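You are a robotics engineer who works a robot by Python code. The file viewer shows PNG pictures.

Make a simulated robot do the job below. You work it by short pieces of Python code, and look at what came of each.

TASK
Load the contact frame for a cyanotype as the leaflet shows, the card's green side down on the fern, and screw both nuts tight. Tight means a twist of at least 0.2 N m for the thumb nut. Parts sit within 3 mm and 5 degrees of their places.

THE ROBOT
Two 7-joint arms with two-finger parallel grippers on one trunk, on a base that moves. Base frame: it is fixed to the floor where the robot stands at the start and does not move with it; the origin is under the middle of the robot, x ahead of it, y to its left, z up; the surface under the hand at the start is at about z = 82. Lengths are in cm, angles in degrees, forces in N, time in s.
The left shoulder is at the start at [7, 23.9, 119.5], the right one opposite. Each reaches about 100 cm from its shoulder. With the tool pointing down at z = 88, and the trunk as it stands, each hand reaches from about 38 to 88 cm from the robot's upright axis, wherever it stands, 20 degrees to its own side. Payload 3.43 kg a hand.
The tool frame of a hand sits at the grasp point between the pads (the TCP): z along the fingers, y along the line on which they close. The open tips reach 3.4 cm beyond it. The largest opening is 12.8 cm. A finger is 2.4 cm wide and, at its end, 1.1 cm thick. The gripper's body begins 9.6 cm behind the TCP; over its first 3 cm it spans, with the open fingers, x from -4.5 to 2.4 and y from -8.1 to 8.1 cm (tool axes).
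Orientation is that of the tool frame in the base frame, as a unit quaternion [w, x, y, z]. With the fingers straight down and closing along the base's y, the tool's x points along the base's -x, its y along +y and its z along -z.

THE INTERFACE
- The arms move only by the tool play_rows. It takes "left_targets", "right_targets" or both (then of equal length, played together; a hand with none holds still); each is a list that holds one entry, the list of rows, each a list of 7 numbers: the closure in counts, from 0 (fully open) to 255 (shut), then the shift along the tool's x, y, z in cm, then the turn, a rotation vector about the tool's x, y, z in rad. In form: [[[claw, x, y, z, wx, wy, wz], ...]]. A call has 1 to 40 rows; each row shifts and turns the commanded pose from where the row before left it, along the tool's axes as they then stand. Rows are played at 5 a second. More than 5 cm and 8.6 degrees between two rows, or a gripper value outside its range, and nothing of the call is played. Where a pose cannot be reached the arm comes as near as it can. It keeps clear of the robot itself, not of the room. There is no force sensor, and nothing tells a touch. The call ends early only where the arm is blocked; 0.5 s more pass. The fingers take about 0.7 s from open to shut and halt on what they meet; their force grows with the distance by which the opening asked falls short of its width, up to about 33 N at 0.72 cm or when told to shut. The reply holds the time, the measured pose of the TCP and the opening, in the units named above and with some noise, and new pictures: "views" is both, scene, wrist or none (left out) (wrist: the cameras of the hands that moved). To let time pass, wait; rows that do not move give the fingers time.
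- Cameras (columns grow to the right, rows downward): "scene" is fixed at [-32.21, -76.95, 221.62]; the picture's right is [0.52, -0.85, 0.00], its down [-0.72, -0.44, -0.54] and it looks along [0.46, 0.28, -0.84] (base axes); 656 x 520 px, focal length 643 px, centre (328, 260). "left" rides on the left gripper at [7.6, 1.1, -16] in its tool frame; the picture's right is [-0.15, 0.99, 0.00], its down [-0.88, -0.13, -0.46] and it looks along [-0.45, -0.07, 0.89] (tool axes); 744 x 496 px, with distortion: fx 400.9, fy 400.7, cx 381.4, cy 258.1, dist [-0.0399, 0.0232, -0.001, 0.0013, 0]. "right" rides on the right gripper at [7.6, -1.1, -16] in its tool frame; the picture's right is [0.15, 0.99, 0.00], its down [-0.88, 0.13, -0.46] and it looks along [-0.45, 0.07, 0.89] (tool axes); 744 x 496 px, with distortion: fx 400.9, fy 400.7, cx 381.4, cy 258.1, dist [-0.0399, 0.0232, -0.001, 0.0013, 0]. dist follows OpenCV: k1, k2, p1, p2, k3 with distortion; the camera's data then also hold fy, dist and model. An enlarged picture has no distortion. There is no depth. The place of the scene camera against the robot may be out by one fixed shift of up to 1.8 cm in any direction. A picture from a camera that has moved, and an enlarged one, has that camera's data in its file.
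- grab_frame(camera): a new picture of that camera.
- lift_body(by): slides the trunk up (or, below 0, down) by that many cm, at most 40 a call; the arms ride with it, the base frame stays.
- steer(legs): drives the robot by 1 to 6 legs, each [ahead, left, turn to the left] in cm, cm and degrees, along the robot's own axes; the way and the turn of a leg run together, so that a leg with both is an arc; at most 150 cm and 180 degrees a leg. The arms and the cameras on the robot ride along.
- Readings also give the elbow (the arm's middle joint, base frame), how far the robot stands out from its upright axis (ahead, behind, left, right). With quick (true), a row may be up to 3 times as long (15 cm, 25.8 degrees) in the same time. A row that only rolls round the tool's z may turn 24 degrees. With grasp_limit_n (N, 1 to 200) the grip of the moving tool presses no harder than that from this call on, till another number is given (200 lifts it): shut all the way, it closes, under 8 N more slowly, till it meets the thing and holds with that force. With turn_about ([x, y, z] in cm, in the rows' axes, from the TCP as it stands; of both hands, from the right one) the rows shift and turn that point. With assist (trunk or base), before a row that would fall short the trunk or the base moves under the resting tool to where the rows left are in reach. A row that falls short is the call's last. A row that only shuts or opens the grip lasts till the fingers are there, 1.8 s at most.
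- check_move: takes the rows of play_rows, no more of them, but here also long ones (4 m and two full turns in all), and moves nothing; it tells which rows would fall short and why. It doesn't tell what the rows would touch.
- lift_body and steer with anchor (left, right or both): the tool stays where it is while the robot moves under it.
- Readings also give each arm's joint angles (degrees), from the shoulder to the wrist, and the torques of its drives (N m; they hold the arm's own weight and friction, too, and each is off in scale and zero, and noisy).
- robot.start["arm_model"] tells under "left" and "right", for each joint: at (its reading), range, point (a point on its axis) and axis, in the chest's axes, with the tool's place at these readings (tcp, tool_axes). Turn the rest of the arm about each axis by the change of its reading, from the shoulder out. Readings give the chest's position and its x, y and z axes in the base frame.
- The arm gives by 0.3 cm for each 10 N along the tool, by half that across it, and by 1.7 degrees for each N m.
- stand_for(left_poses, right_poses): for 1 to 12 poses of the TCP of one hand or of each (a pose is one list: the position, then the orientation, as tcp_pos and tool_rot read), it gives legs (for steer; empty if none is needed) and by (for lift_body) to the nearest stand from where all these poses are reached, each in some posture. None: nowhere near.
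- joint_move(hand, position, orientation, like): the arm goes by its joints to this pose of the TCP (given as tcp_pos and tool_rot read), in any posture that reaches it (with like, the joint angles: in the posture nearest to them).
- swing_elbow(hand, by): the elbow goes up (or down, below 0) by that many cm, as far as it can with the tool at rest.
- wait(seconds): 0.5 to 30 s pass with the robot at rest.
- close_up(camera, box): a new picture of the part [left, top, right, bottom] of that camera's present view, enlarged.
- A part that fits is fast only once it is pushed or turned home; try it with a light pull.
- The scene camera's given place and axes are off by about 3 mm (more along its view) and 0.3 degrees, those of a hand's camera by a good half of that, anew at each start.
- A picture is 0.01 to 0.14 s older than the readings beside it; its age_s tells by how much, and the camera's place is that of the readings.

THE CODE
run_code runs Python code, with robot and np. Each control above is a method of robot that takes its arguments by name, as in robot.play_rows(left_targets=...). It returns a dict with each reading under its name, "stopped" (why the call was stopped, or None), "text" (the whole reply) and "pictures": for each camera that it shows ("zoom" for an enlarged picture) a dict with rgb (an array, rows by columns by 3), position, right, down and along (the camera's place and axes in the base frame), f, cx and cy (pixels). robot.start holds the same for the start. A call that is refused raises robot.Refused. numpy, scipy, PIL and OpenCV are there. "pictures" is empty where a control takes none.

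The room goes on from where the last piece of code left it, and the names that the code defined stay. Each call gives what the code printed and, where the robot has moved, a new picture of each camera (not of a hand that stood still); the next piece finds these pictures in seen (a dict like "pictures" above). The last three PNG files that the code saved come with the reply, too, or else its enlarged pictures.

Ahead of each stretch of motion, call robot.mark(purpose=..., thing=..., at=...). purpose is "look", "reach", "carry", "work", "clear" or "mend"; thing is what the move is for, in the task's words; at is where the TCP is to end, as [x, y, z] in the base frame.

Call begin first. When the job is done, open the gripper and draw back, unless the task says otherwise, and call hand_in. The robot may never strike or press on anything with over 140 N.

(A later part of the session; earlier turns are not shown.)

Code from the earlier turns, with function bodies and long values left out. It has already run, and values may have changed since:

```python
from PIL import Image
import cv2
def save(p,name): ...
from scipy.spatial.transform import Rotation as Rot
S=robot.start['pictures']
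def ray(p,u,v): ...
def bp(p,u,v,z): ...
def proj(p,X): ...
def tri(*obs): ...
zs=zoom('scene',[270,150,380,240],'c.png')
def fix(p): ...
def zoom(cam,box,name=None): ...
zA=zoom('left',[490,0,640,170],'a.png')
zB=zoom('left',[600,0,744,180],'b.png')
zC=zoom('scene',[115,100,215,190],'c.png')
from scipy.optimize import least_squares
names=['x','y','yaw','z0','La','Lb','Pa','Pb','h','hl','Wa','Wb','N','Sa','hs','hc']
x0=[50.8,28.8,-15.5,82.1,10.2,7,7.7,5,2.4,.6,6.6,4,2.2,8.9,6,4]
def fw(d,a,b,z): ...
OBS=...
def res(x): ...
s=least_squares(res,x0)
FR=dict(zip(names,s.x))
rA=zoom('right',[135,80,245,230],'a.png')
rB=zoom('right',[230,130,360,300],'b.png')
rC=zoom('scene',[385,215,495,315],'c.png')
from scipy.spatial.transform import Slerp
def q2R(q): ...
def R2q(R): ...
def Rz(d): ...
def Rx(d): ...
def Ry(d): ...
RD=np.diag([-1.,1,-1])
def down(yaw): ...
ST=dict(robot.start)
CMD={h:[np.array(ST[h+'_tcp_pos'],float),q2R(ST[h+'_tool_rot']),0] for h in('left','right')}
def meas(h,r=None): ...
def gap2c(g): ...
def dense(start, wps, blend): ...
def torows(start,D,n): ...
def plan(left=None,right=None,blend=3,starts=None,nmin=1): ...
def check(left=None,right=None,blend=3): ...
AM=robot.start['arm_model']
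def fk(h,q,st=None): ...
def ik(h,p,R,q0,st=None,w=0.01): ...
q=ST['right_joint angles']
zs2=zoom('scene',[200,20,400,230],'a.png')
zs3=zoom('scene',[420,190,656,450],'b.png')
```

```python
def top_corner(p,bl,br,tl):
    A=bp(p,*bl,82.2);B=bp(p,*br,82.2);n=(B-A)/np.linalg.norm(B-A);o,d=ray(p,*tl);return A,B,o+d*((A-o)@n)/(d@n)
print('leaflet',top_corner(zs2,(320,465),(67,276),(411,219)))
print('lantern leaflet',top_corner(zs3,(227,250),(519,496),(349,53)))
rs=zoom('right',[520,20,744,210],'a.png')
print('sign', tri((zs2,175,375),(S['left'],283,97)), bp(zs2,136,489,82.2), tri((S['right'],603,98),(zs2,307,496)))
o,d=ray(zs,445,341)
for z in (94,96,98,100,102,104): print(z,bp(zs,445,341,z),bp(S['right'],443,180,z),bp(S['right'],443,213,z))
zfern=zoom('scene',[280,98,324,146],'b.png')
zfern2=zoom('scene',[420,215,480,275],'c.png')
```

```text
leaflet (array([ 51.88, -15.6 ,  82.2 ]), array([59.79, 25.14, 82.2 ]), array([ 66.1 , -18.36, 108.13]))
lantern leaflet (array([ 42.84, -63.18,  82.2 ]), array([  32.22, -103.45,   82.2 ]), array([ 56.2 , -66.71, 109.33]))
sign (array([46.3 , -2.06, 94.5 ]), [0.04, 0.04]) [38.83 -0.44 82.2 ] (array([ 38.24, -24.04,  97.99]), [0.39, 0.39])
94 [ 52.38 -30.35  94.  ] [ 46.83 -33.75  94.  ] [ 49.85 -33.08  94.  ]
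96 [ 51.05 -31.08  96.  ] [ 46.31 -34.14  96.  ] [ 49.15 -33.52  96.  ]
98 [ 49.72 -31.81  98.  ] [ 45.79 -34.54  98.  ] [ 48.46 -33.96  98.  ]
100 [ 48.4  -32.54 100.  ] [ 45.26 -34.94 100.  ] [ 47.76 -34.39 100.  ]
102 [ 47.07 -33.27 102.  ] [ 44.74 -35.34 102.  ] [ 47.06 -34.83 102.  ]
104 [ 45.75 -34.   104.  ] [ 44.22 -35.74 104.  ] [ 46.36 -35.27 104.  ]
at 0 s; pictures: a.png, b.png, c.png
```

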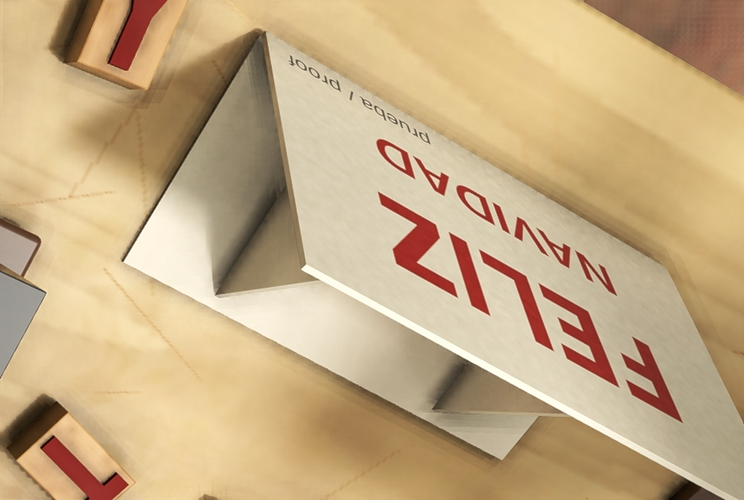

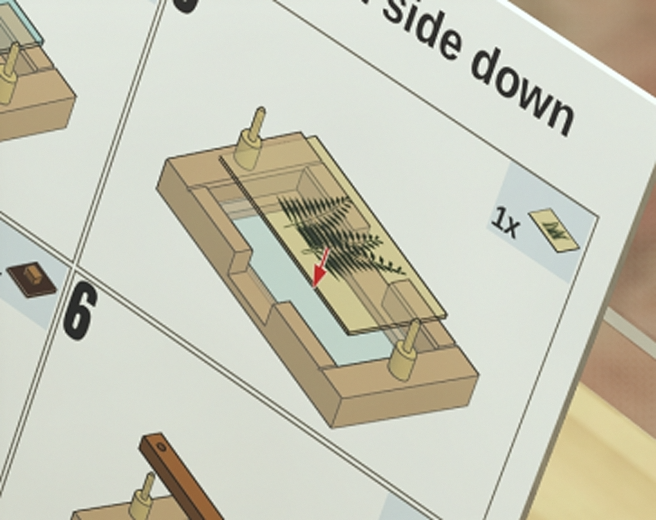

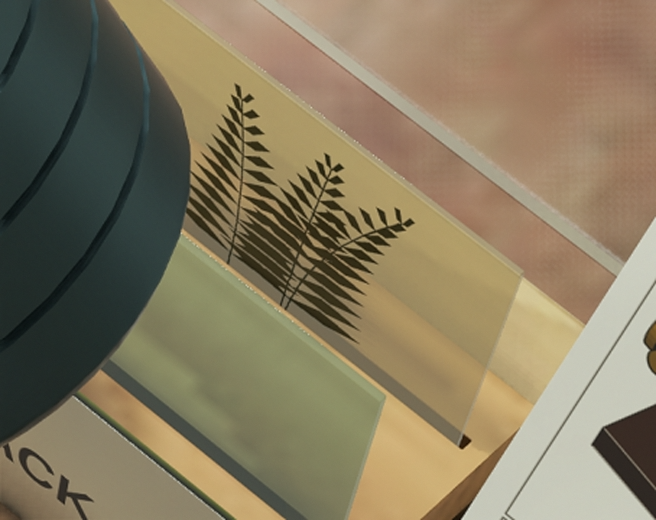

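```python
YAW=-15.33
ea=Rz(YAW)@[0,1,0]; eb=Rz(YAW)@[1,0,0]; ez=np.array([0,0,1.])
SW,SL=9.8,14.8; OFF=4.4; DEP=2.8
def handover(H,al,psi):
    Rr=Rz(psi)@Rx(al)@down(180); Rl=Rz(psi)@Rx(al-90)@down(0)
    pr=H+Rr@[OFF,0,-(SW/2-DEP+3.4)]; pl=H+Rl@[0,0,-2.9]
    return pr,Rr,pl,Rl
def follow(h,wps,q,start=None):
    start=start or CMD[h]; rows,poses=plan(**{h:wps},starts={h:start})[h]; worst=0;Q=[]
    for p,R,c in poses:
        q,e=ik(h,p,R,q); worst=max(worst,e);Q.append(q)
    return np.array(Q),worst,poses[-1]
G=np.array([53.8,-53.9,93.3])+OFF*ea
Qr,e,ps=follow('right',[(G+[0,0,12],down(-105)),(G,None)],ST['right_joint angles']);print(Qr[-1],e)
for H,al,psi in [((44,2,108),45,0),((44,2,110),55,0),((42,4,108),50,15),((42,4,108),50,-15)]:
    pr,Rr,pl,Rl=handover(np.array(H,float),al,psi)
    Q,e,_=follow('right',[(G+[0,0,22],down(-105)),(np.array([48,-25,118.]),Rx(al/2)@down(-145)),(pr,Rr)],Qr[-1],ps)
    print(H,al,psi,'R',Q[-1],round(e,2),fk('right',Q[-1])[2][[3,5]].ravel())
    Q,e,p2=follow('left',[(pl+Rl@[0,0,-8],Rl),(pl,Rl)],ST['left_joint angles'])
    print('   L',Q[-1],round(e,2),fk('left',Q[-1])[2][[3,5]].ravel())
    Q,e,_=follow('left',[(np.array([50.9,28.9,98]),down(YAW+90)),(np.array([50.9,28.9,86.3]),None)],Q[-1],p2)
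    print('   Lf',Q[-1],round(e,2),fk('left',Q[-1])[2][[3,5]].ravel())
pr,Rr,pl,Rl=handover(np.array((44,2,108.)),45,0)
check(left=[(pl+Rl@[0,0,-8],Rl),(pl,Rl),(np.array([50.9,28.9,100]),down(YAW+90)),(np.array([50.9,28.9,86.3]),None)])
r=check(right=[(G+[0,0,12],down(-105)),(G,None),(G+[0,0,22],down(-105)),(np.array([48,-25,118.]),Rx(22)@down(-145)),(pr,Rr)])
f1=zoom('left',[470,160,620,290],'a.png'); f2=zoom('right',[170,160,290,280],'b.png')
```

```text
[-42.73 138.02   2.11 100.53 -51.1   41.53 -62.  ] 2.1921092903533274e-05
(44, 2, 108) 45 0 R [-47.59 145.    50.24 123.67 -30.66  23.82  43.13] 0.0 [ 35.48 -46.5  142.6   48.41 -18.57 128.57]
   L [ 86.11  46.89 -71.27 132.49 -77.95  58.57 -94.32] 0.0 [ 38.63  53.07 118.41  44.01  20.73 126.74]
   Lf [  81.22   55.71  -94.68  119.05 -100.2    82.03  -41.07] 0.0 [ 33.57  57.46 115.14  50.91  28.91 109.9 ]
(44, 2, 110) 55 0 R [-43.34 145.    39.93 124.87  13.17  20.12  -2.87] 0.0 [ 33.83 -46.84 144.18  48.41 -21.83 126.69]
   L [ 94.18  41.15 -72.36 129.45 -74.69  68.51 -89.3 ] 0.0 [ 41.24  49.75 122.98  44.01  17.19 131.71]
   Lf [ 82.85  55.62 -96.82 119.05 -99.8   80.9  -40.87] 0.0 [ 33.71  57.43 115.77  50.91  28.91 109.9 ]
(42, 4, 108) 50 15 R [-59.67 145.    61.67 117.14 -25.83  34.63  27.75] 0.0 [ 39.6  -46.21 136.72  52.02 -16.38 126.7 ]
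   L [ 79.7   43.8  -57.51 142.   -89.6   74.41 -66.84] 0.26 [ 39.71  51.56 115.35  37.92  20.41 128.4 ]
   Lf [  64.21   54.59  -72.31  119.05 -104.6    93.8   -43.66] 0.19 [ 32.17  57.02 108.49  50.91  28.91 109.9 ]
(42, 4, 108) 50 -15 R [ -48.07  141.74   53.07  138.04 -103.84   14.56  126.74] 0.0 [ 34.64 -48.46 141.6   40.48 -18.66 126.7 ]
   L [  86.42   45.13  -69.36  127.69  -66.     68.51 -112.38] 0.0 [ 39.5   52.11 118.62  46.42  20.45 128.3 ]
   Lf [  81.09   55.72  -94.51  119.05 -100.23   82.11  -41.09] 0.0 [ 33.56  57.47 115.09  50.91  28.91 109.9 ]
24 rows: every row is in reach
35 rows: every row is in reach
at 0 s; pictures: scene, a.png, b.png
```

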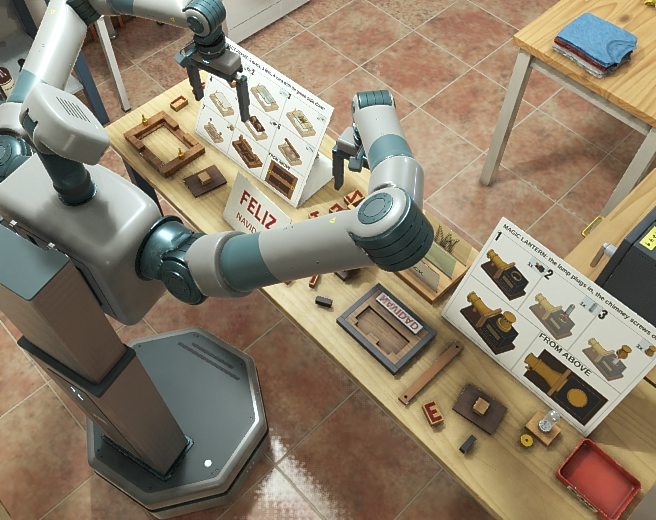

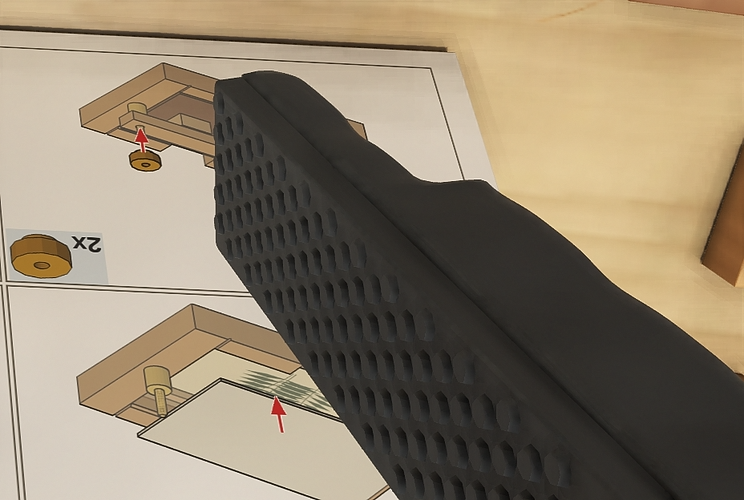

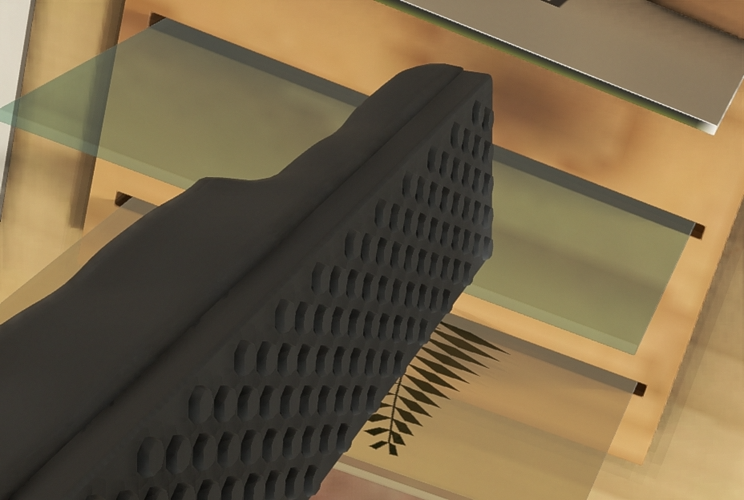

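```python
def to_tool(p,h,r=None):
    t,R=meas(h,r); q=dict(p)
    q['position']=R.T@(np.array(p['position'])-t)
    for k in('right','down','along'): q[k]=R.T@np.array(p[k])
    return q
def onplane(p,u,v,P0,n):
    o,d=ray(p,u,v); return o+d*((np.array(P0)-o)@n)/(d@n)
t1=to_tool(f1,'left');print(t1['position'],onplane(t1,216,82,[0,6.385,0],np.array([0,1,0])),onplane(t1,216,240,[0,6.385,0],np.array([0,1,0])))
t2=to_tool(f2,'right');print(t2['position'],onplane(t2,492,76,[0,-6.4,0],np.array([0,1,0])),onplane(t2,492,255,[0,-6.4,0],np.array([0,1,0])))
for H,al,psi in [((47,-2,108),35,0),((48,0,106),35,0),((48,0,106),40,0),((48,-4,108),40,0),((48,0,106),30,0)]:
    pr,Rr,pl,Rl=handover(np.array(H,float),al,psi)
    Q,e,_=follow('right',[(G+[0,0,22],down(-105)),(np.array([50,-28,117.]),Rx(al/2)@down(-145)),(pr,Rr)],Qr[-1],ps)
    print(H,al,psi,'R',Q[-1],round(e,2),fk('right',Q[-1])[2][[3,5]].ravel())
    Q,e,p2=follow('left',[(pl+Rl@[0,0,-7],Rl),(pl,Rl)],ST['left_joint angles'])
    print('   L',Q[-1],round(e,2),Q.max(0)[3],fk('left',Q[-1])[2][[3,5]].ravel())
pr,Rr,pl,Rl=handover(np.array((48,0,106.)),38,0)
r=check(right=[(np.array([50,-28,117.]),Rx(19)@down(-120)),(pr,Rr,250)],left=[(pl+Rl@[0,0,-8],Rl),(pl,Rl,20)])
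```

```text
[  7.5    1.03 -15.99] [0.86 6.38 3.89] [-1.44  6.38  3.93]
[  7.69  -0.96 -16.12] [ 1.11 -6.4   4.05] [-1.33 -6.4   4.12]
(47, -2, 108) 35 0 R [-47.54 145.    53.25 116.83 -39.34  38.31  50.98] 0.0 [ 35.42 -46.42 142.76  51.4  -18.68 131.83]
   L [ 79.51  44.2  -69.94 127.93 -80.32  50.09 -99.28] 0.0 127.97169411097451 [ 39.61  51.57 114.61  47.01  19.7  123.21]
(48, 0, 106) 35 0 R [-56.13 145.    61.62 115.4  -50.09  40.65  59.96] 0.0 [ 38.47 -46.21 138.69  52.4  -16.68 129.83]
   L [  77.1    46.94  -70.43  126.66  -78.29   49.58 -105.29] 0.0 126.67491975006712 [ 38.05  53.1  113.53  48.01  21.7  121.2 ]
(48, 0, 106) 40 0 R [-52.26 145.    53.38 116.53 -38.39  32.39  47.32] 0.0 [ 37.23 -46.41 140.36  52.41 -18.7  128.29]
   L [  80.51   45.02  -71.55  126.27  -79.39   54.12 -101.61] 0.0 126.27100605553504 [ 39.3   52.01 115.16  48.01  20.3  123.04]
(48, -4, 108) 40 0 R [-42.55 145.    41.63 116.26 -20.52  33.31  29.1 ] 0.0 [ 33.47 -46.78 144.62  52.41 -22.7  130.29]
   L [ 83.08  38.98 -71.42 124.89 -82.07  54.87 -95.3 ] 0.0 124.98373913386847 [ 42.22  48.45 116.28  48.01  16.3  125.04]
(48, 0, 106) 30 0 R [-63.64 145.    74.18 114.06 -60.76  52.81  70.74] 0.0 [ 40.56 -45.99 135.08  52.4  -14.54 131.19]
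   L [  73.52   48.57  -69.3   126.81  -76.5    45.09 -109.67] 0.0 126.83333514750419 [ 36.81  54.   111.91  48.01  22.95 119.25]
27 rows: every row is in reach
at 0 s; pictures: scene
```

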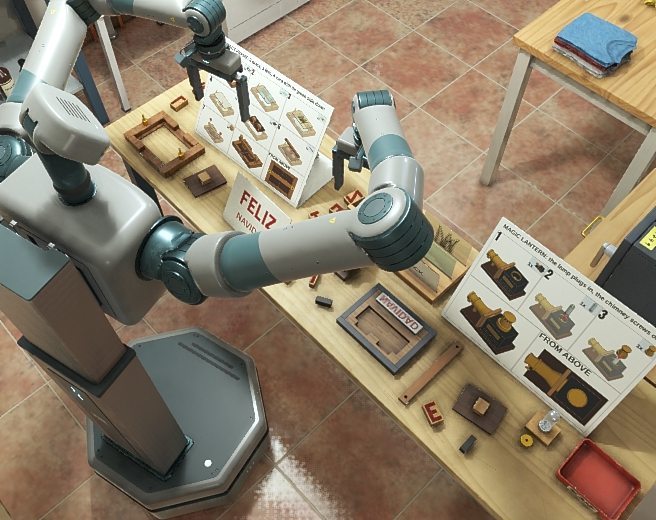

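```python
LOG=[]
def play(pl,views='none',**kw):
    global ST
    n=len(next(iter(pl.values()))[0]); r=None
    for i in range(0,n,40):
        r=robot.play_rows(**{h+'_targets':[v[0][i:i+40]] for h,v in pl.items()},views=views,**kw); ST=r; LOG.append(r)
        for h,v in pl.items(): CMD[h]=list(v[1][min(i+39,n-1)])
        if r['stopped']: print('STOPPED',r['stopped']); print(r['text']); break
    for h in pl: rep(h)
    return r
def rep(h):
    p,R=meas(h); print(h,'t',ST['t'],'pos',p,'err',p-CMD[h][0],'rot err',np.degrees(Rot.from_matrix(R@CMD[h][1].T).as_rotvec()),'gap',ST[h+'_finger_gap'],'\n   q',ST[h+'_joint angles'],'tau',ST[h+'_joint torques'])
def go(left=None,right=None,blend=3,nmin=1,**kw): return play(plan(left,right,blend,nmin=nmin),**kw)
def grip(h,c,**kw):
    return play({h:([[c,0,0,0,0,0,0]],[[CMD[h][0],CMD[h][1],c]])},**kw)
def mark(purpose,thing,at): robot.mark(purpose=purpose,thing=thing,at=[round(float(x),1) for x in at])
RY=-14.7; ra=Rz(RY)@[0,1,0]; rb=Rz(RY)@[1,0,0]
G=np.array([53.8,-53.9,93.3])+OFF*ra
mark('reach','glass',G)
r=go(right=[(np.array([52.5,-48,110.5]),down(-65),120),(G+[0,0,6.5],down(RY-90),190)])
```

```text
right t 5.0 pos [ 54.76 -49.43  99.92] err [-0.16  0.21  0.12] rot err [ 0.23 -0.11  0.07] gap 3.22 
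   q [-34.0, 134.7, 5.4, 101.8, -53.7, 52.1, -60.1] tau [19.89, 18.28, 5.04, -3.76, 0.21, 0.01, -0.02]
at 5 s; pictures: scene, right
```

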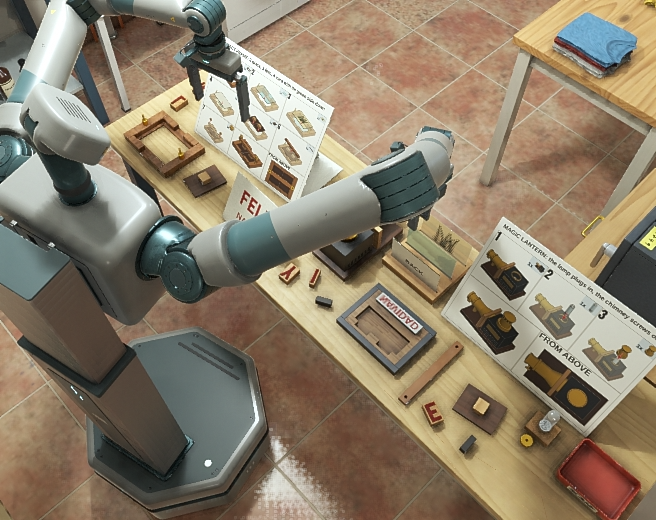

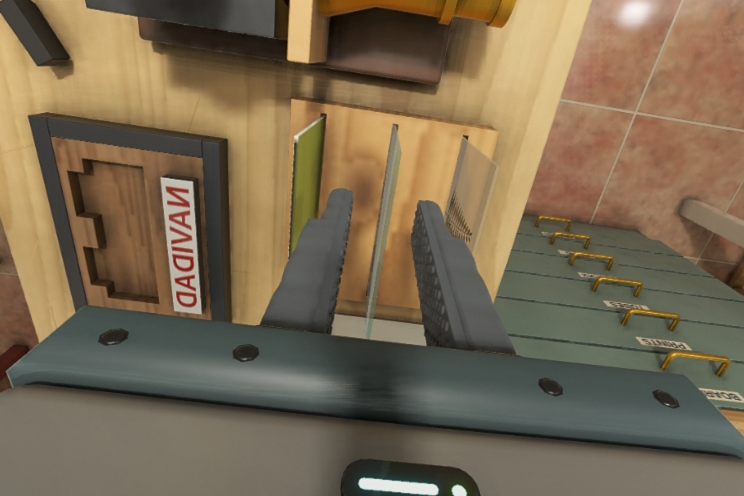

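```python
g1=zoom('right',[280,100,510,254],'a.png'); g2=zoom('right',[280,195,510,349],'b.png'); g3=zoom('scene',[370,200,480,300],'c.png'); stG=ST
```

```text
at 5 s; pictures: a.png, b.png, c.png
```

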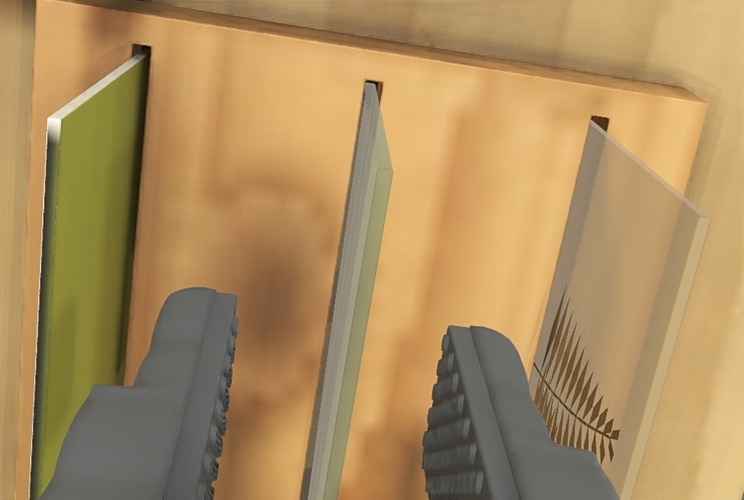

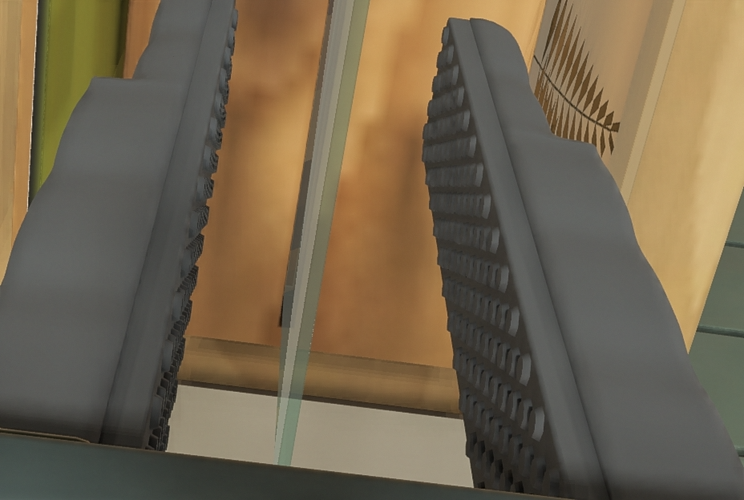

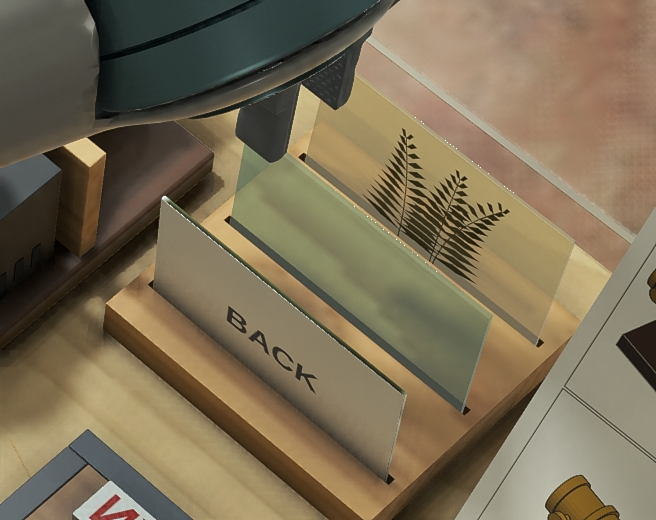

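```python
tg=to_tool(g1,'right',stG); t2=to_tool(f2,'right',robot.start); print(tg['position'],tg['along'],t2['along'])
t2s=dict(t2); t2s['position']=t2['position']+[0,(12.8-3.24)/2,0]
print('tip corner',tri((t2s,492,76),(tg,237,295)))
for uv in[(237,295),(448,326)]: print(onplane(tg,*uv,[0,0,3.4],ez),onplane(tg,*uv,[1.2,0,0],np.array([1,0,0])))
print('card L',tri((g1,54,119),(rB,422,180)),tri((g1,54,119),(g3,165,197)))
print('glass L',tri((g1,386,168),(rB,366,337)))
print('fern L',tri((g1,704,217),(rB,322,466)),tri((g1,704,217),(g3,330,58)))
for z in (92.4,92.7):
  for n,a,b in[('card',(g1,54,119),(g1,36,440)),('glass',(g1,386,168),(g2,284,464)),('fern',(g1,704,217),(g1,628,495))]:
    A=bp(*a,z);B=bp(*b,z);print(z,n,A,B,np.degrees(np.arctan2(-(A-B)[0],(A-B)[1])))
print('thick',np.linalg.norm(bp(g1,378,167,92.6)-bp(g1,393,169,92.6)),np.linalg.norm(bp(g1,47,118,92.6)-bp(g1,62,120,92.6)),np.linalg.norm(bp(g1,697,216,92.6)-bp(g1,711,218,92.6)))
print('slot',bp(g1,364,80,84.6),bp(g1,383,82,84.6),bp(g2,285,327,84.6))
print(CMD['right'][0],meas('right')[0])
```

```text
[  7.77  -1.24 -15.97] [-0.45  0.07  0.89] [-0.45  0.07  0.89]
tip corner (array([ 0.98, -1.8 ,  4.72]), [0.08, 0.08])
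[ 1.49 -1.76  3.4 ] [ 1.2  -1.78  4.3 ]
[1.48 1.58 3.4 ] [1.2  1.71 4.25]
card L (array([ 50.16, -45.32,  92.07]), [0.04, 0.04]) (array([ 50.2 , -45.18,  92.37]), [0.07, 0.07])
glass L (array([ 56.02, -46.84,  92.06]), [0.04, 0.04])
fern L (array([ 62.01, -48.47,  91.25]), [0.09, 0.09]) (array([ 61.61, -48.12,  92.32]), [0.19, 0.19])
92.4 card [ 50.23 -45.23  92.4 ] [ 48.61 -51.3   92.4 ] -14.972334451943226
92.4 glass [ 56.01 -46.72  92.4 ] [ 52.5  -60.01  92.4 ] -14.767475281034915
92.4 fern [ 61.73 -48.24  92.4 ] [ 60.33 -53.81  92.4 ] -14.181966280279054
92.7 card [ 50.3  -45.19  92.7 ] [ 48.69 -51.18  92.7 ] -14.972334451943189
92.7 glass [ 56.   -46.66  92.7 ] [ 52.54 -59.78  92.7 ] -14.767475281034923
92.7 fern [ 61.65 -48.16  92.7 ] [ 60.26 -53.65  92.7 ] -14.181966280279097
thick 0.27133203107897125 0.26263271952576756 0.26228174245750824
slot [ 55.85 -46.33  84.6 ] [ 56.28 -46.42  84.6 ] [ 52.15 -61.24  84.6 ]
[ 54.92 -49.64  99.8 ] [ 54.76 -49.43  99.92]
at 5 s; pictures: none, as the robot has not moved
```

```python
for i in range(4):
    r=robot.grab_frame(camera='right'); p=r['pictures']['right']; print([k for k in r.keys()] if i==0 else '', p['position'],[round(float(x),4) for x in p['along']],r.get('right_tcp_pos'),r.get('right_tool_rot'))
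print(g1['position'],g2['position'],stG['right_tcp_pos'],stG['right_tool_rot'])
print(CMD['right'][0]+CMD['right'][1]@[7.6,-1.1,-16])
```

```text
['stopped', 'text', 'taken', 'pictures'] [ 55.49 -41.66 115.92] [-0.0481, -0.4502, -0.8916] None None
 [ 55.49 -41.66 115.92] [-0.0481, -0.4502, -0.8916] None None
 [ 55.49 -41.66 115.92] [-0.0481, -0.4502, -0.8916] None None
 [ 55.49 -41.66 115.92] [-0.0481, -0.4502, -0.8916] None None
[ 55.49 -41.66 115.92] [ 55.49 -41.66 115.92] [54.76, -49.43, 99.92] [-0.001, 0.791, 0.611, 0.002]
[ 55.78 -42.01 115.8 ]
at 5 s; pictures: none, as the robot has not moved
```

```python
A=bp(g1,237,295,96.35);B=bp(g1,448,326,96.35);M=(A+B)/2;print(A,B,M,np.linalg.norm(A-B))
GL=bp(g1,386,168,92.3); print('glass corner',GL,'offset rb',(GL-M)@rb,'ra',(GL-M)@ra,'tcp vs M',(meas('right')[0]-M)@rb,(meas('right')[0]-M)@ra)
```

```text
[ 53.42 -47.58  96.35] [ 56.68 -48.45  96.35] [ 55.05 -48.02  96.35] 3.3732665213609976
glass corner [ 56.01 -46.75  92.3 ] offset rb 0.6043949846176562 ra 1.4713851969789953 tcp vs M 0.07725056243241535 -1.4421764252468814
at 5 s; pictures: none, as the robot has not moved
```

```python
Gg=CMD['right'][0]+0.52*rb-0.1*ra; Gg[2]=92.8
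mark('reach','glass',Gg)
r=go(right=[(Gg+[0,0,4],None,195),(Gg,None,205,2.5)],blend=1.5)
r=grip('right',255,grasp_limit_n=25)
```

```text
right t 6.7 pos [ 55.39 -49.74  93.2 ] err [-0.    0.13  0.4 ] rot err [0.18 0.14 0.16] gap 2.53 
   q [-43.0, 134.4, 6.4, 100.3, -56.5, 45.4, -58.8] tau [20.54, 15.25, 4.94, -3.71, 0.2, 0.02, -0.12]
right t 7.6 pos [ 55.34 -49.71  93.22] err [-0.05  0.16  0.42] rot err [-0.05  0.25 -0.  ] gap 0.23 
   q [-43.0, 134.5, 6.3, 100.4, -56.6, 45.4, -58.6] tau [20.09, 16.02, 5.01, -3.43, 0.37, -0.11, -0.18]
at 8 s; pictures: scene, right
```

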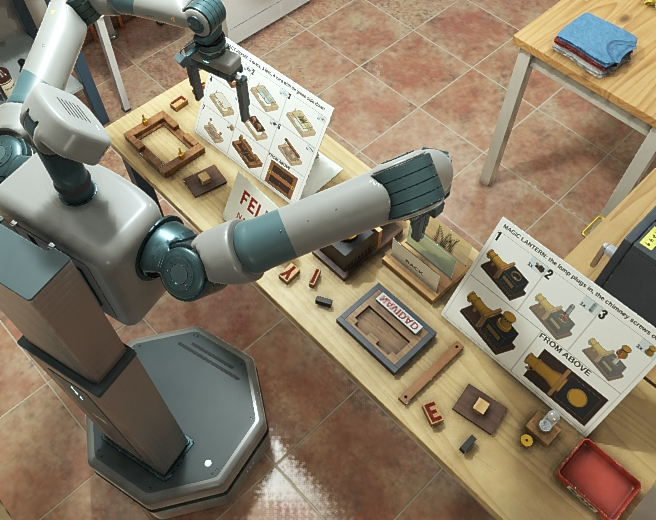

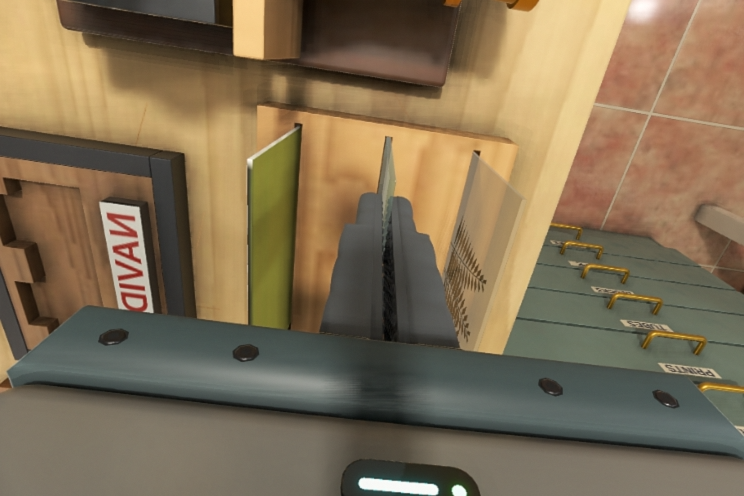

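```python
def camT(p):
    T=np.eye(4);R=np.array([p['right'],p['down'],p['along']]).T;U,_,V=np.linalg.svd(R);T[:3,:3]=U@V;T[:3,3]=p['position'];return T
def poseT(p,R):
    T=np.eye(4);T[:3,:3]=R;T[:3,3]=p;return T
HE={'left':[],'right':[]}
def addHE(h,p,r): HE[h].append(np.linalg.inv(poseT(*meas(h,r)))@camT(p))
addHE('left',S['left'],robot.start);addHE('right',S['right'],robot.start);addHE('right',g1,stG);addHE('right',seen['right'],ST)
print([T[:3,3] for T in HE['right']], ST['chest position'], ST['trunk travel left (down, up)'])
def sync(h): CMD[h][0]=meas(h)[0].copy()
sync('right'); Gg=CMD['right'][0].copy()
H=np.array([48,0,106.]); AL=38
pr,Rr,pl,Rl=handover(H,AL,0)
wr=[(Gg+[0,0,3.5],None,255,1.5),(Gg+[0,0,13],None,255),(Gg+[0,2,23],down(-115),255),(np.array([52,-27,117.]),Rx(AL*0.55)@down(-160),255),(pr,Rr,255)]
wl=[(pl+Rl@[0,0,-7],Rl,15)]
r=check(left=wl,right=wr)
if 'every row' in r['text']:
    mark('carry','glass',pr)
    r=go(left=wl,right=wr,views='wrist')
```

```text
[array([  7.69,  -0.96, -16.12]), array([  7.77,  -1.24, -15.97]), array([  7.62,  -1.23, -15.82])] [0.47, -0.1, 119.39] [-67.5, 26.5]
21 rows: every row is in reach
left t 13.2 pos [ 47.94   7.71 112.3 ] err [-0.06 -0.09  0.2 ] rot err [0.05 0.05 0.36] gap 12.12 
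   q [81.3, 52.4, -65.3, 126.3, -68.9, 57.5, -108.2] tau [20.38, 2.79, 4.63, 0.87, 0.12, -1.15, 0.22]
right t 13.2 pos [ 52.14  -3.63 110.14] err [-0.26 -0.24 -0.19] rot err [-0.08 -0.11 -0.04] gap 0.23 
   q [-49.6, 146.5, 51.2, 117.5, -37.8, 32.1, 47.9] tau [23.46, 3.71, 6.52, -3.13, 0.64, -0.64, -0.1]
at 13 s; pictures: scene, right, left
```

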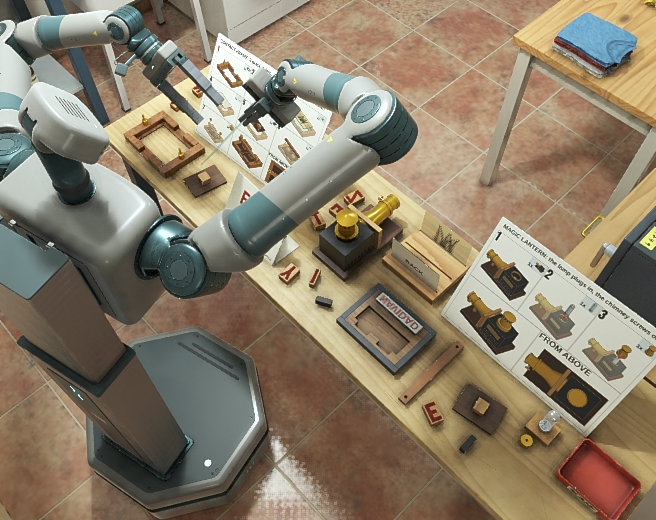

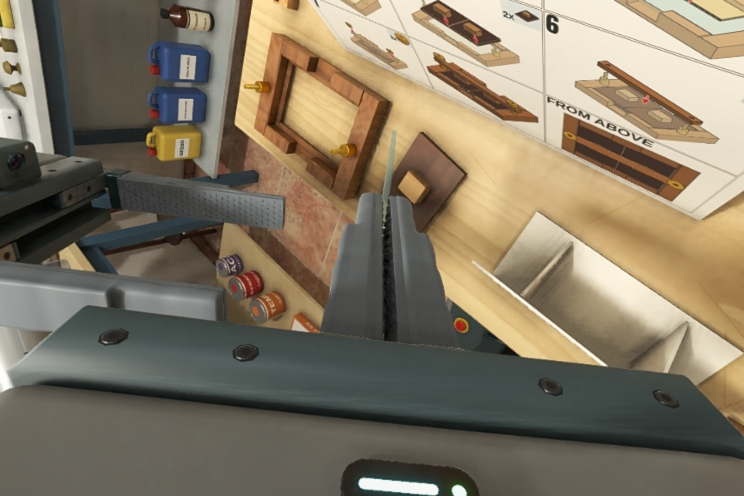

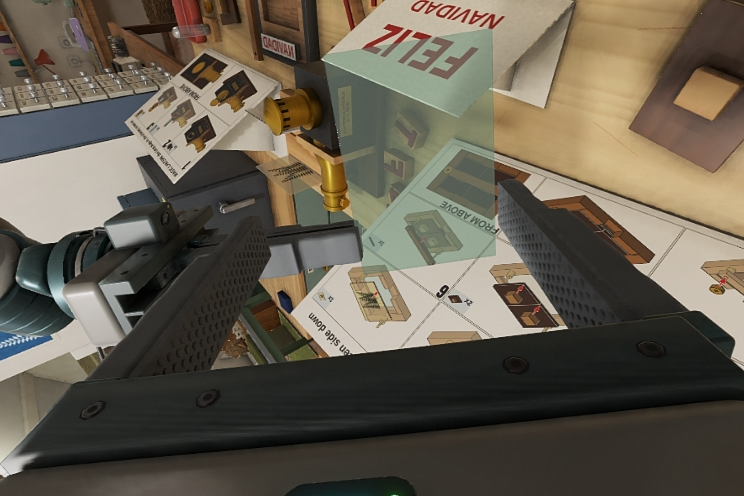

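```python
h1=zoom('left',[300,10,520,157],'a.png'); h2=zoom('left',[320,160,520,294],'b.png'); h3=zoom('right',[200,110,470,330],'c.png'); stH=ST
addHE('left',h1,ST);addHE('right',h3,ST)
```

```text
at 13 s; pictures: a.png, b.png, c.png
```

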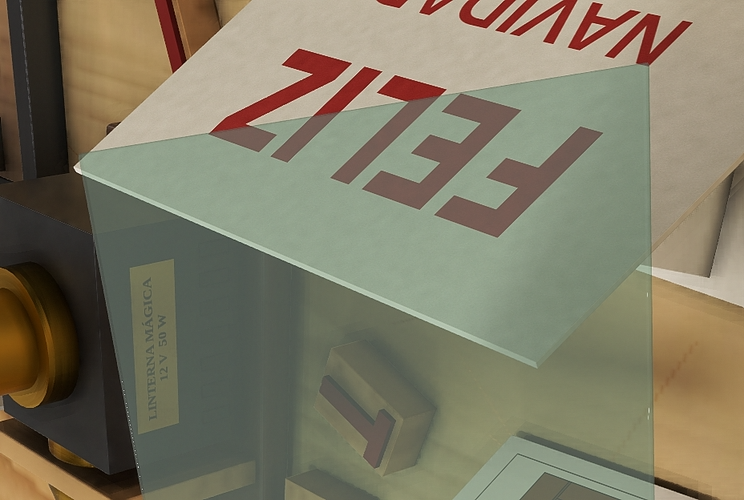

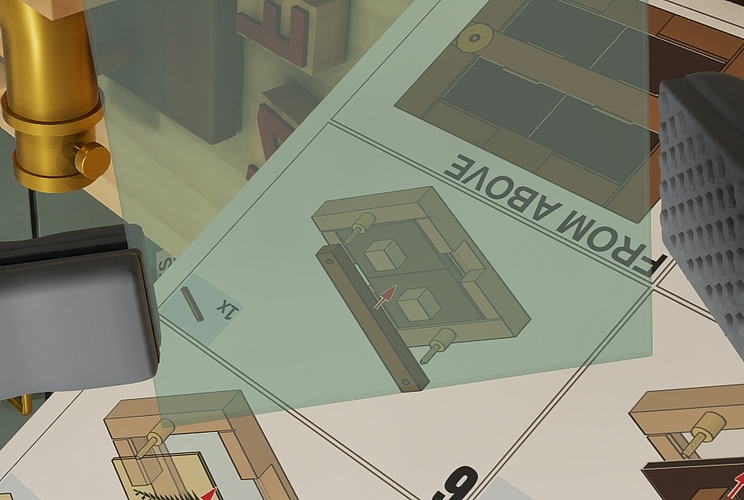

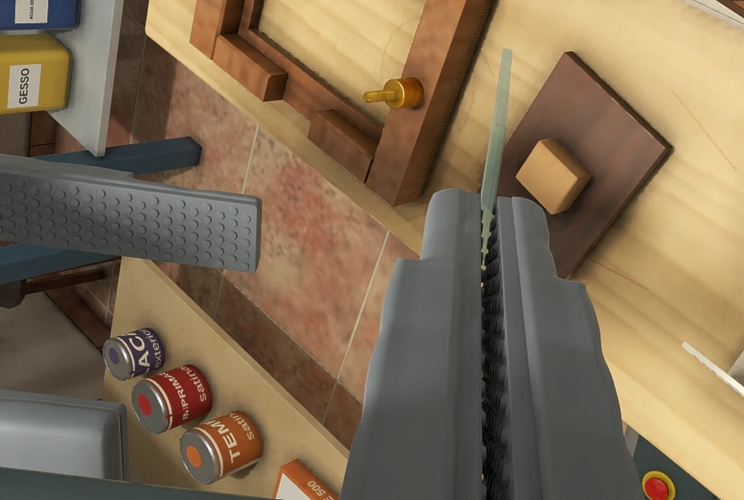

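```python
def fit_sheet(obs,lines,T0,size=None,pinch=None,th=0.25):
    # sheet axes = left tool axes at the grip; obs: (pic,u,v,sx,sy); lines: (pic,u,v,sy or 'x',sx) point on a long edge
    def un(x):
        T=T0@poseT(x[:3],Rot.from_rotvec(x[3:6]).as_matrix()); L,W=size if size else x[6:8]; return T,L,W
    def f(x):
        T,L,W=un(x);r=[]
        for p,u,v,sx,sy in obs:
            X=T[:3,:3]@[sx*L/2,sy*W/2,0]+T[:3,3];r+=list((proj(p,X)[0]-[u,v])*400/p['f'])
        for p,u,v,sy in lines:
            a,b=proj(p,[T[:3,:3]@[s*L/4,sy*W/2,0]+T[:3,3] for s in(-1,1)]);d=(b-a)/np.linalg.norm(b-a);r.append(((u-a[0])*d[1]-(v-a[1])*d[0])*400/p['f'])
        if pinch is not None: r.append(8*((pinch-T[:3,3])@T[:3,2]))
        return r
    s=least_squares(f,np.r_[np.zeros(6),[] if size else [14.8,9.8]]);T,L,W=un(s.x);print('res',np.round(s.fun,1),'size',round(L,2),round(W,2));return T
def rel(T,h):
    A=np.linalg.inv(poseT(*meas(h)))@T;print(h,'rel pos',A[:3,3],'rot',np.degrees(Rot.from_matrix(A[:3,:3]).as_rotvec()));return A
pR,RRm=meas('right')
Ts=fit_sheet([(h1,79,155,1,-1),(h1,648,64,1,1),(h2,166,428,-1,-1),(h2,651,355,-1,1),(h3,507,49,-1,1)],[(h3,484,262,1)],poseT(H,Rl),pinch=pR+RRm@[0,0,2.4]); print(Ts); rel(Ts,'left')
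pL,RLm=meas('left')
for uv in[(261,198),(256,271)]: print('left tip by right cam',RLm.T@(onplane(h3,*uv,pL+RLm@[0,6.15,0],RLm[:,1])-pL))
print('upper',RLm.T@(onplane(h3,127,403,pL+RLm@[-1.2,0,0],RLm[:,0])-pL))
print([T[:3,3] for T in HE['left']],[T[:3,3] for T in HE['right']])
```

```text
res [ 0.7 -0.2 -0.8  0.1 -0.9  0.2  1.2  0.7  1.   0.7  0.8 -0. ] size 14.94 9.99
[[ -1.     0.     0.03  47.48]
 [ -0.02   0.58  -0.81   1.  ]
 [ -0.02  -0.81  -0.58 103.61]
 [  0.     0.     0.     1.  ]]
left rel pos [ 0.49  2.71 10.64] rot [ 2.29 -1.58  0.48]
left tip by right cam [-1.69  6.15  3.49]
left tip by right cam [0.84 6.15 3.42]
upper [-1.2  -5.6   3.29]
[array([  7.5 ,   1.03, -15.99]), array([  7.52,   1.13, -15.9 ])] [array([  7.69,  -0.96, -16.12]), array([  7.77,  -1.24, -15.97]), array([  7.62,  -1.23, -15.82]), array([  7.52,  -1.36, -15.91])]
at 13 s; pictures: none, as the robot has not moved
```

```python
h2b=zoom('left',[320,160,520,294]); print(np.abs(h2b['rgb'].astype(int)-h2['rgb']).mean(), h2b['position'],h2['position'])
g3b=zoom('scene',[370,200,480,300],'a.png'); h4=zoom('left',[250,200,400,300],'b.png'); h5=zoom('scene',[170,60,290,160],'c.png')
rel(Ts,'right')
```

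```text
10.26268458781362 [ 40.34  20.88 121.21] [ 40.34  20.88 121.21]
right rel pos [-4.67  0.36  7.99] rot [  2.12 128.79 124.02]
at 13 s; pictures: a.png, b.png, c.png
```

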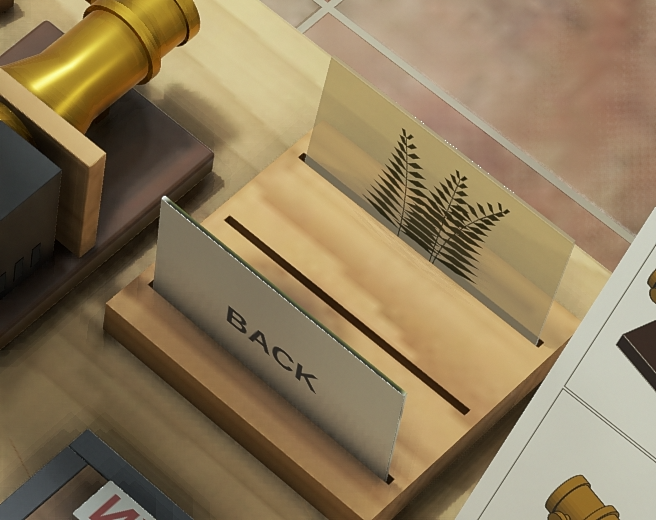

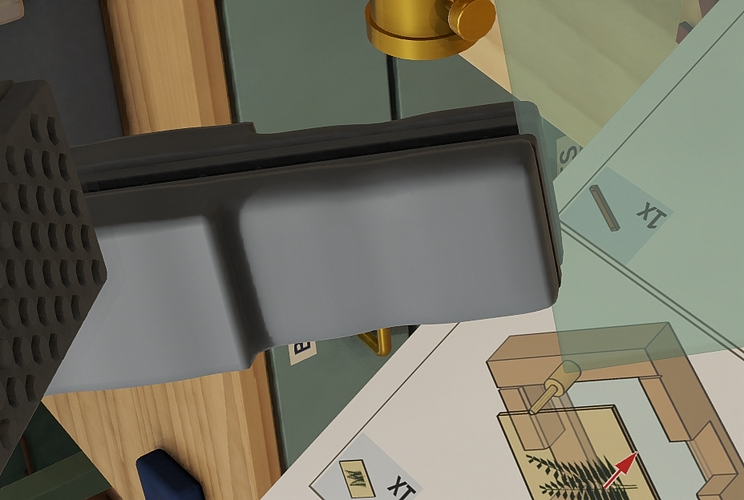

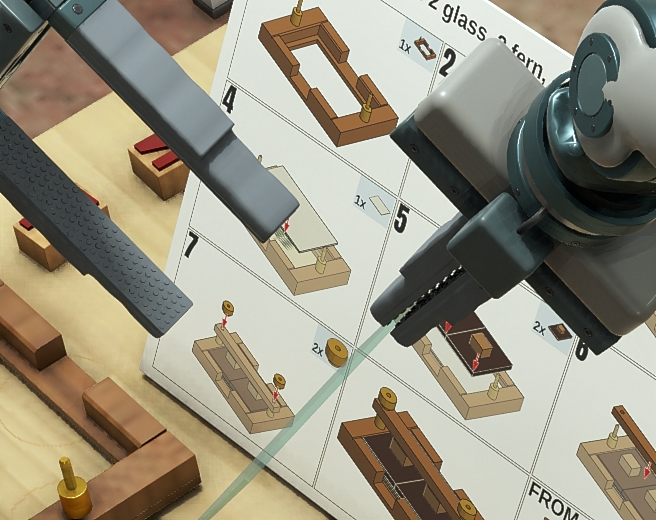

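```python
sync('left')
Tl=Ts@poseT([0,0,-2.85],np.eye(3)); 
# keep the commanded rotation consistent with the measured one
dR=meas('left')[1]@CMD['left'][1].T; print(np.degrees(Rot.from_matrix(dR).as_rotvec()))
p1,R1=Tl[:3,3],Tl[:3,:3]
wl=[(p1+R1@[0,0,-3.5],R1,15),(p1,R1,22,2)]
r=check(left=wl,blend=1.5)
if 'every row' in r['text']:
    mark('reach','glass',p1)
    r=go(left=wl,blend=1.5,views='wrist')
    k1=zoom('right',[300,90,470,260],'a.png'); k2=zoom('left',[200,0,600,330],'b.png'); k3=zoom('scene',[170,70,270,170],'c.png')
```

```text
[0.05 0.05 0.36]
5 rows: every row is in reach
left t 14.7 pos [ 47.2    3.34 105.15] err [-0.19  0.03 -0.13] rot err [-0.02 -0.04 -0.14] gap 11.77 
   q [74.8, 48.9, -71.3, 130.0, -83.6, 48.2, -103.3] tau [19.98, 3.35, 4.61, 2.63, -0.07, -1.26, 0.27]
at 15 s; pictures: scene, left, a.png, b.png, c.png
```

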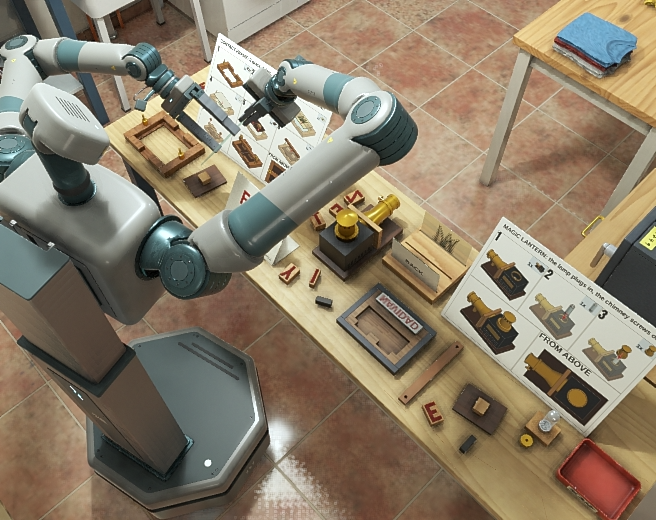

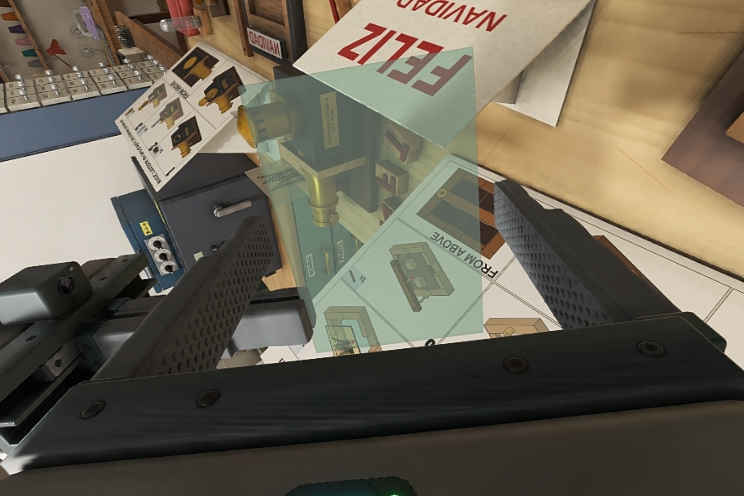

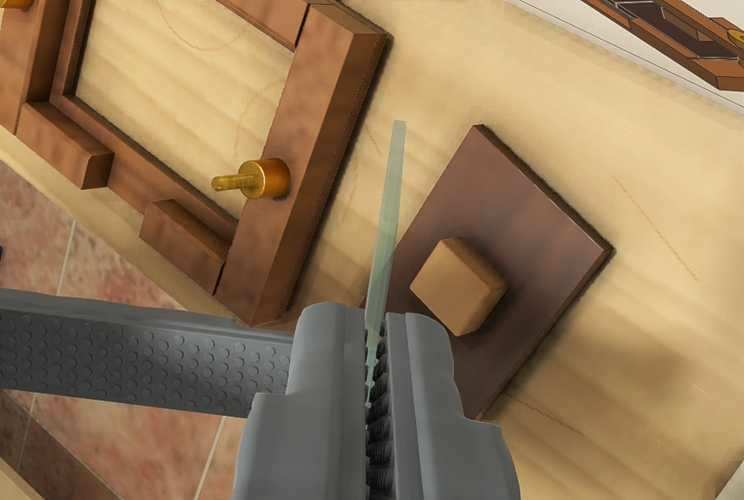

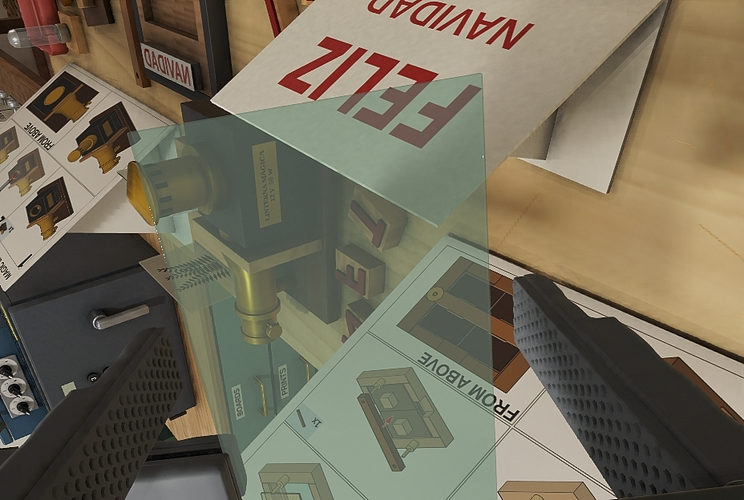

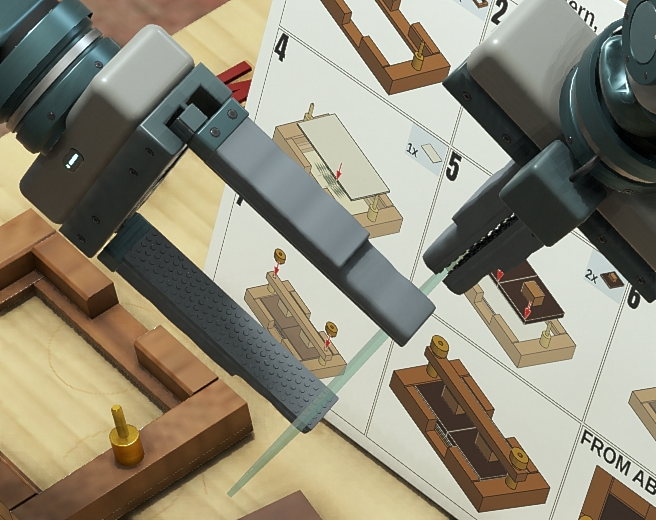

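```python
k4=zoom('left',[280,290,520,370],'a.png')
addHE('left',k2,ST)
def overlay(p,polys,name,col=(255,0,255)):
    im=np.ascontiguousarray(p['rgb']).copy()
    for P in polys:
        uv=proj(p,P)
        if len(uv)==1: cv2.drawMarker(im,tuple(int(round(x)) for x in uv[0]),col,cv2.MARKER_CROSS,8,1)
        else: cv2.polylines(im,[np.round(uv*16).astype(np.int32)],True,col,1,cv2.LINE_AA,4)
    Image.fromarray(im).save(name)
def rect(T,L,W,z=0): return [T[:3,:3]@[a*L/2,b*W/2,z]+T[:3,3] for a,b in((1,1),(1,-1),(-1,-1),(-1,1))]
overlay(k2,[rect(Ts,15,10)],'b.png')
Ts2=fit_sheet([(k2,127,133,1,-1),(k2,483,74,1,1),(k1,399,121,-1,1)],[(k2,498,495,1),(k2,232,440,-1),(k1,374,340,1)],Ts,size=(15,10),pinch=pR+RRm@[0,0,3.2]); A=rel(Ts2,'left')
```

```text
res [ 1.9  0.8 -0.1 -1.7  2.1 -0.6  2.  -4.8  1.8 -2.2] size 15 10
left rel pos [-0.31  0.01  2.74] rot [-1.74  1.99 -0.68]
at 15 s; pictures: a.png, b.png
```

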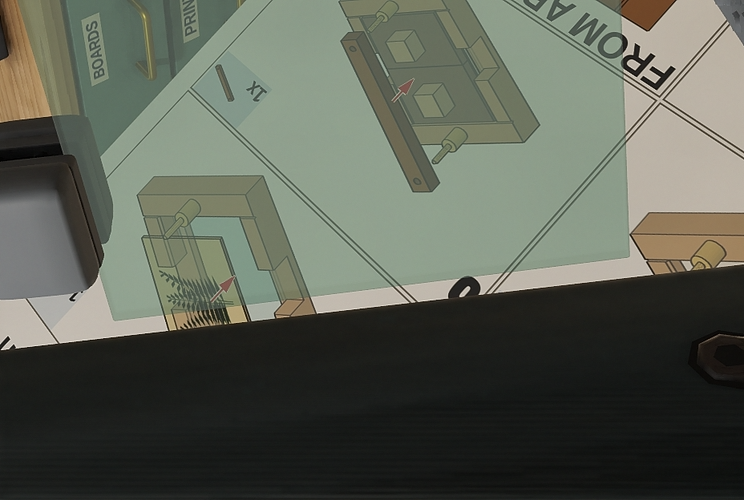

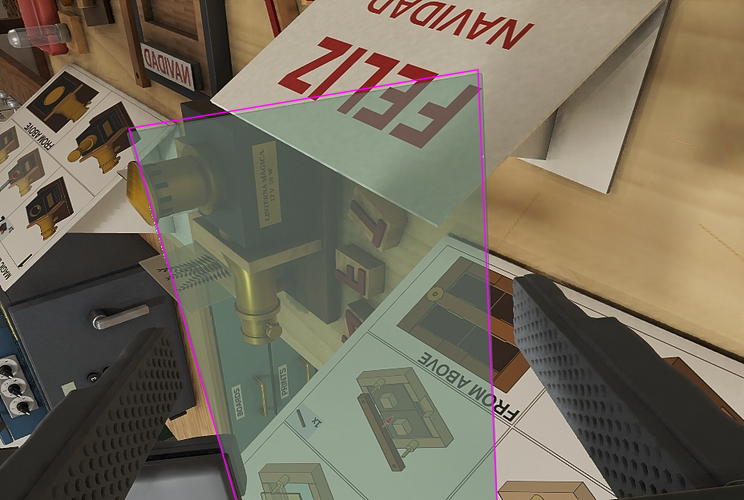

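```python
Ts2=fit_sheet([(k2,127,133,1,-1),(k2,483,74,1,1),(k4,113,321,-1,-1),(k4,629,256,-1,1)],[],Ts,size=(15,10)); A=rel(Ts2,'left')
if abs(A[2,3]-2.8)<0.3:
    mark('reach','glass',CMD['left'][0])
    r=grip('left',255,grasp_limit_n=25,views='wrist')
    k3=zoom('scene',[170,70,270,170],'c.png')
```

```text
res [ 0.   0.1  0.  -0.1  0.   0.  -0.1  0. ] size 15 10
left rel pos [-0.32 -0.05  2.64] rot [ 0.64  1.76 -0.04]
left t 15.6 pos [ 47.41   3.34 105.06] err [ 0.02  0.03 -0.22] rot err [-0.12  0.11 -0.35] gap 9.92 
   q [74.8, 48.9, -71.2, 129.8, -83.4, 48.3, -103.4] tau [20.13, 3.79, 4.92, 1.58, 0.04, -1.37, 0.18]
at 16 s; pictures: scene, left, c.png
```

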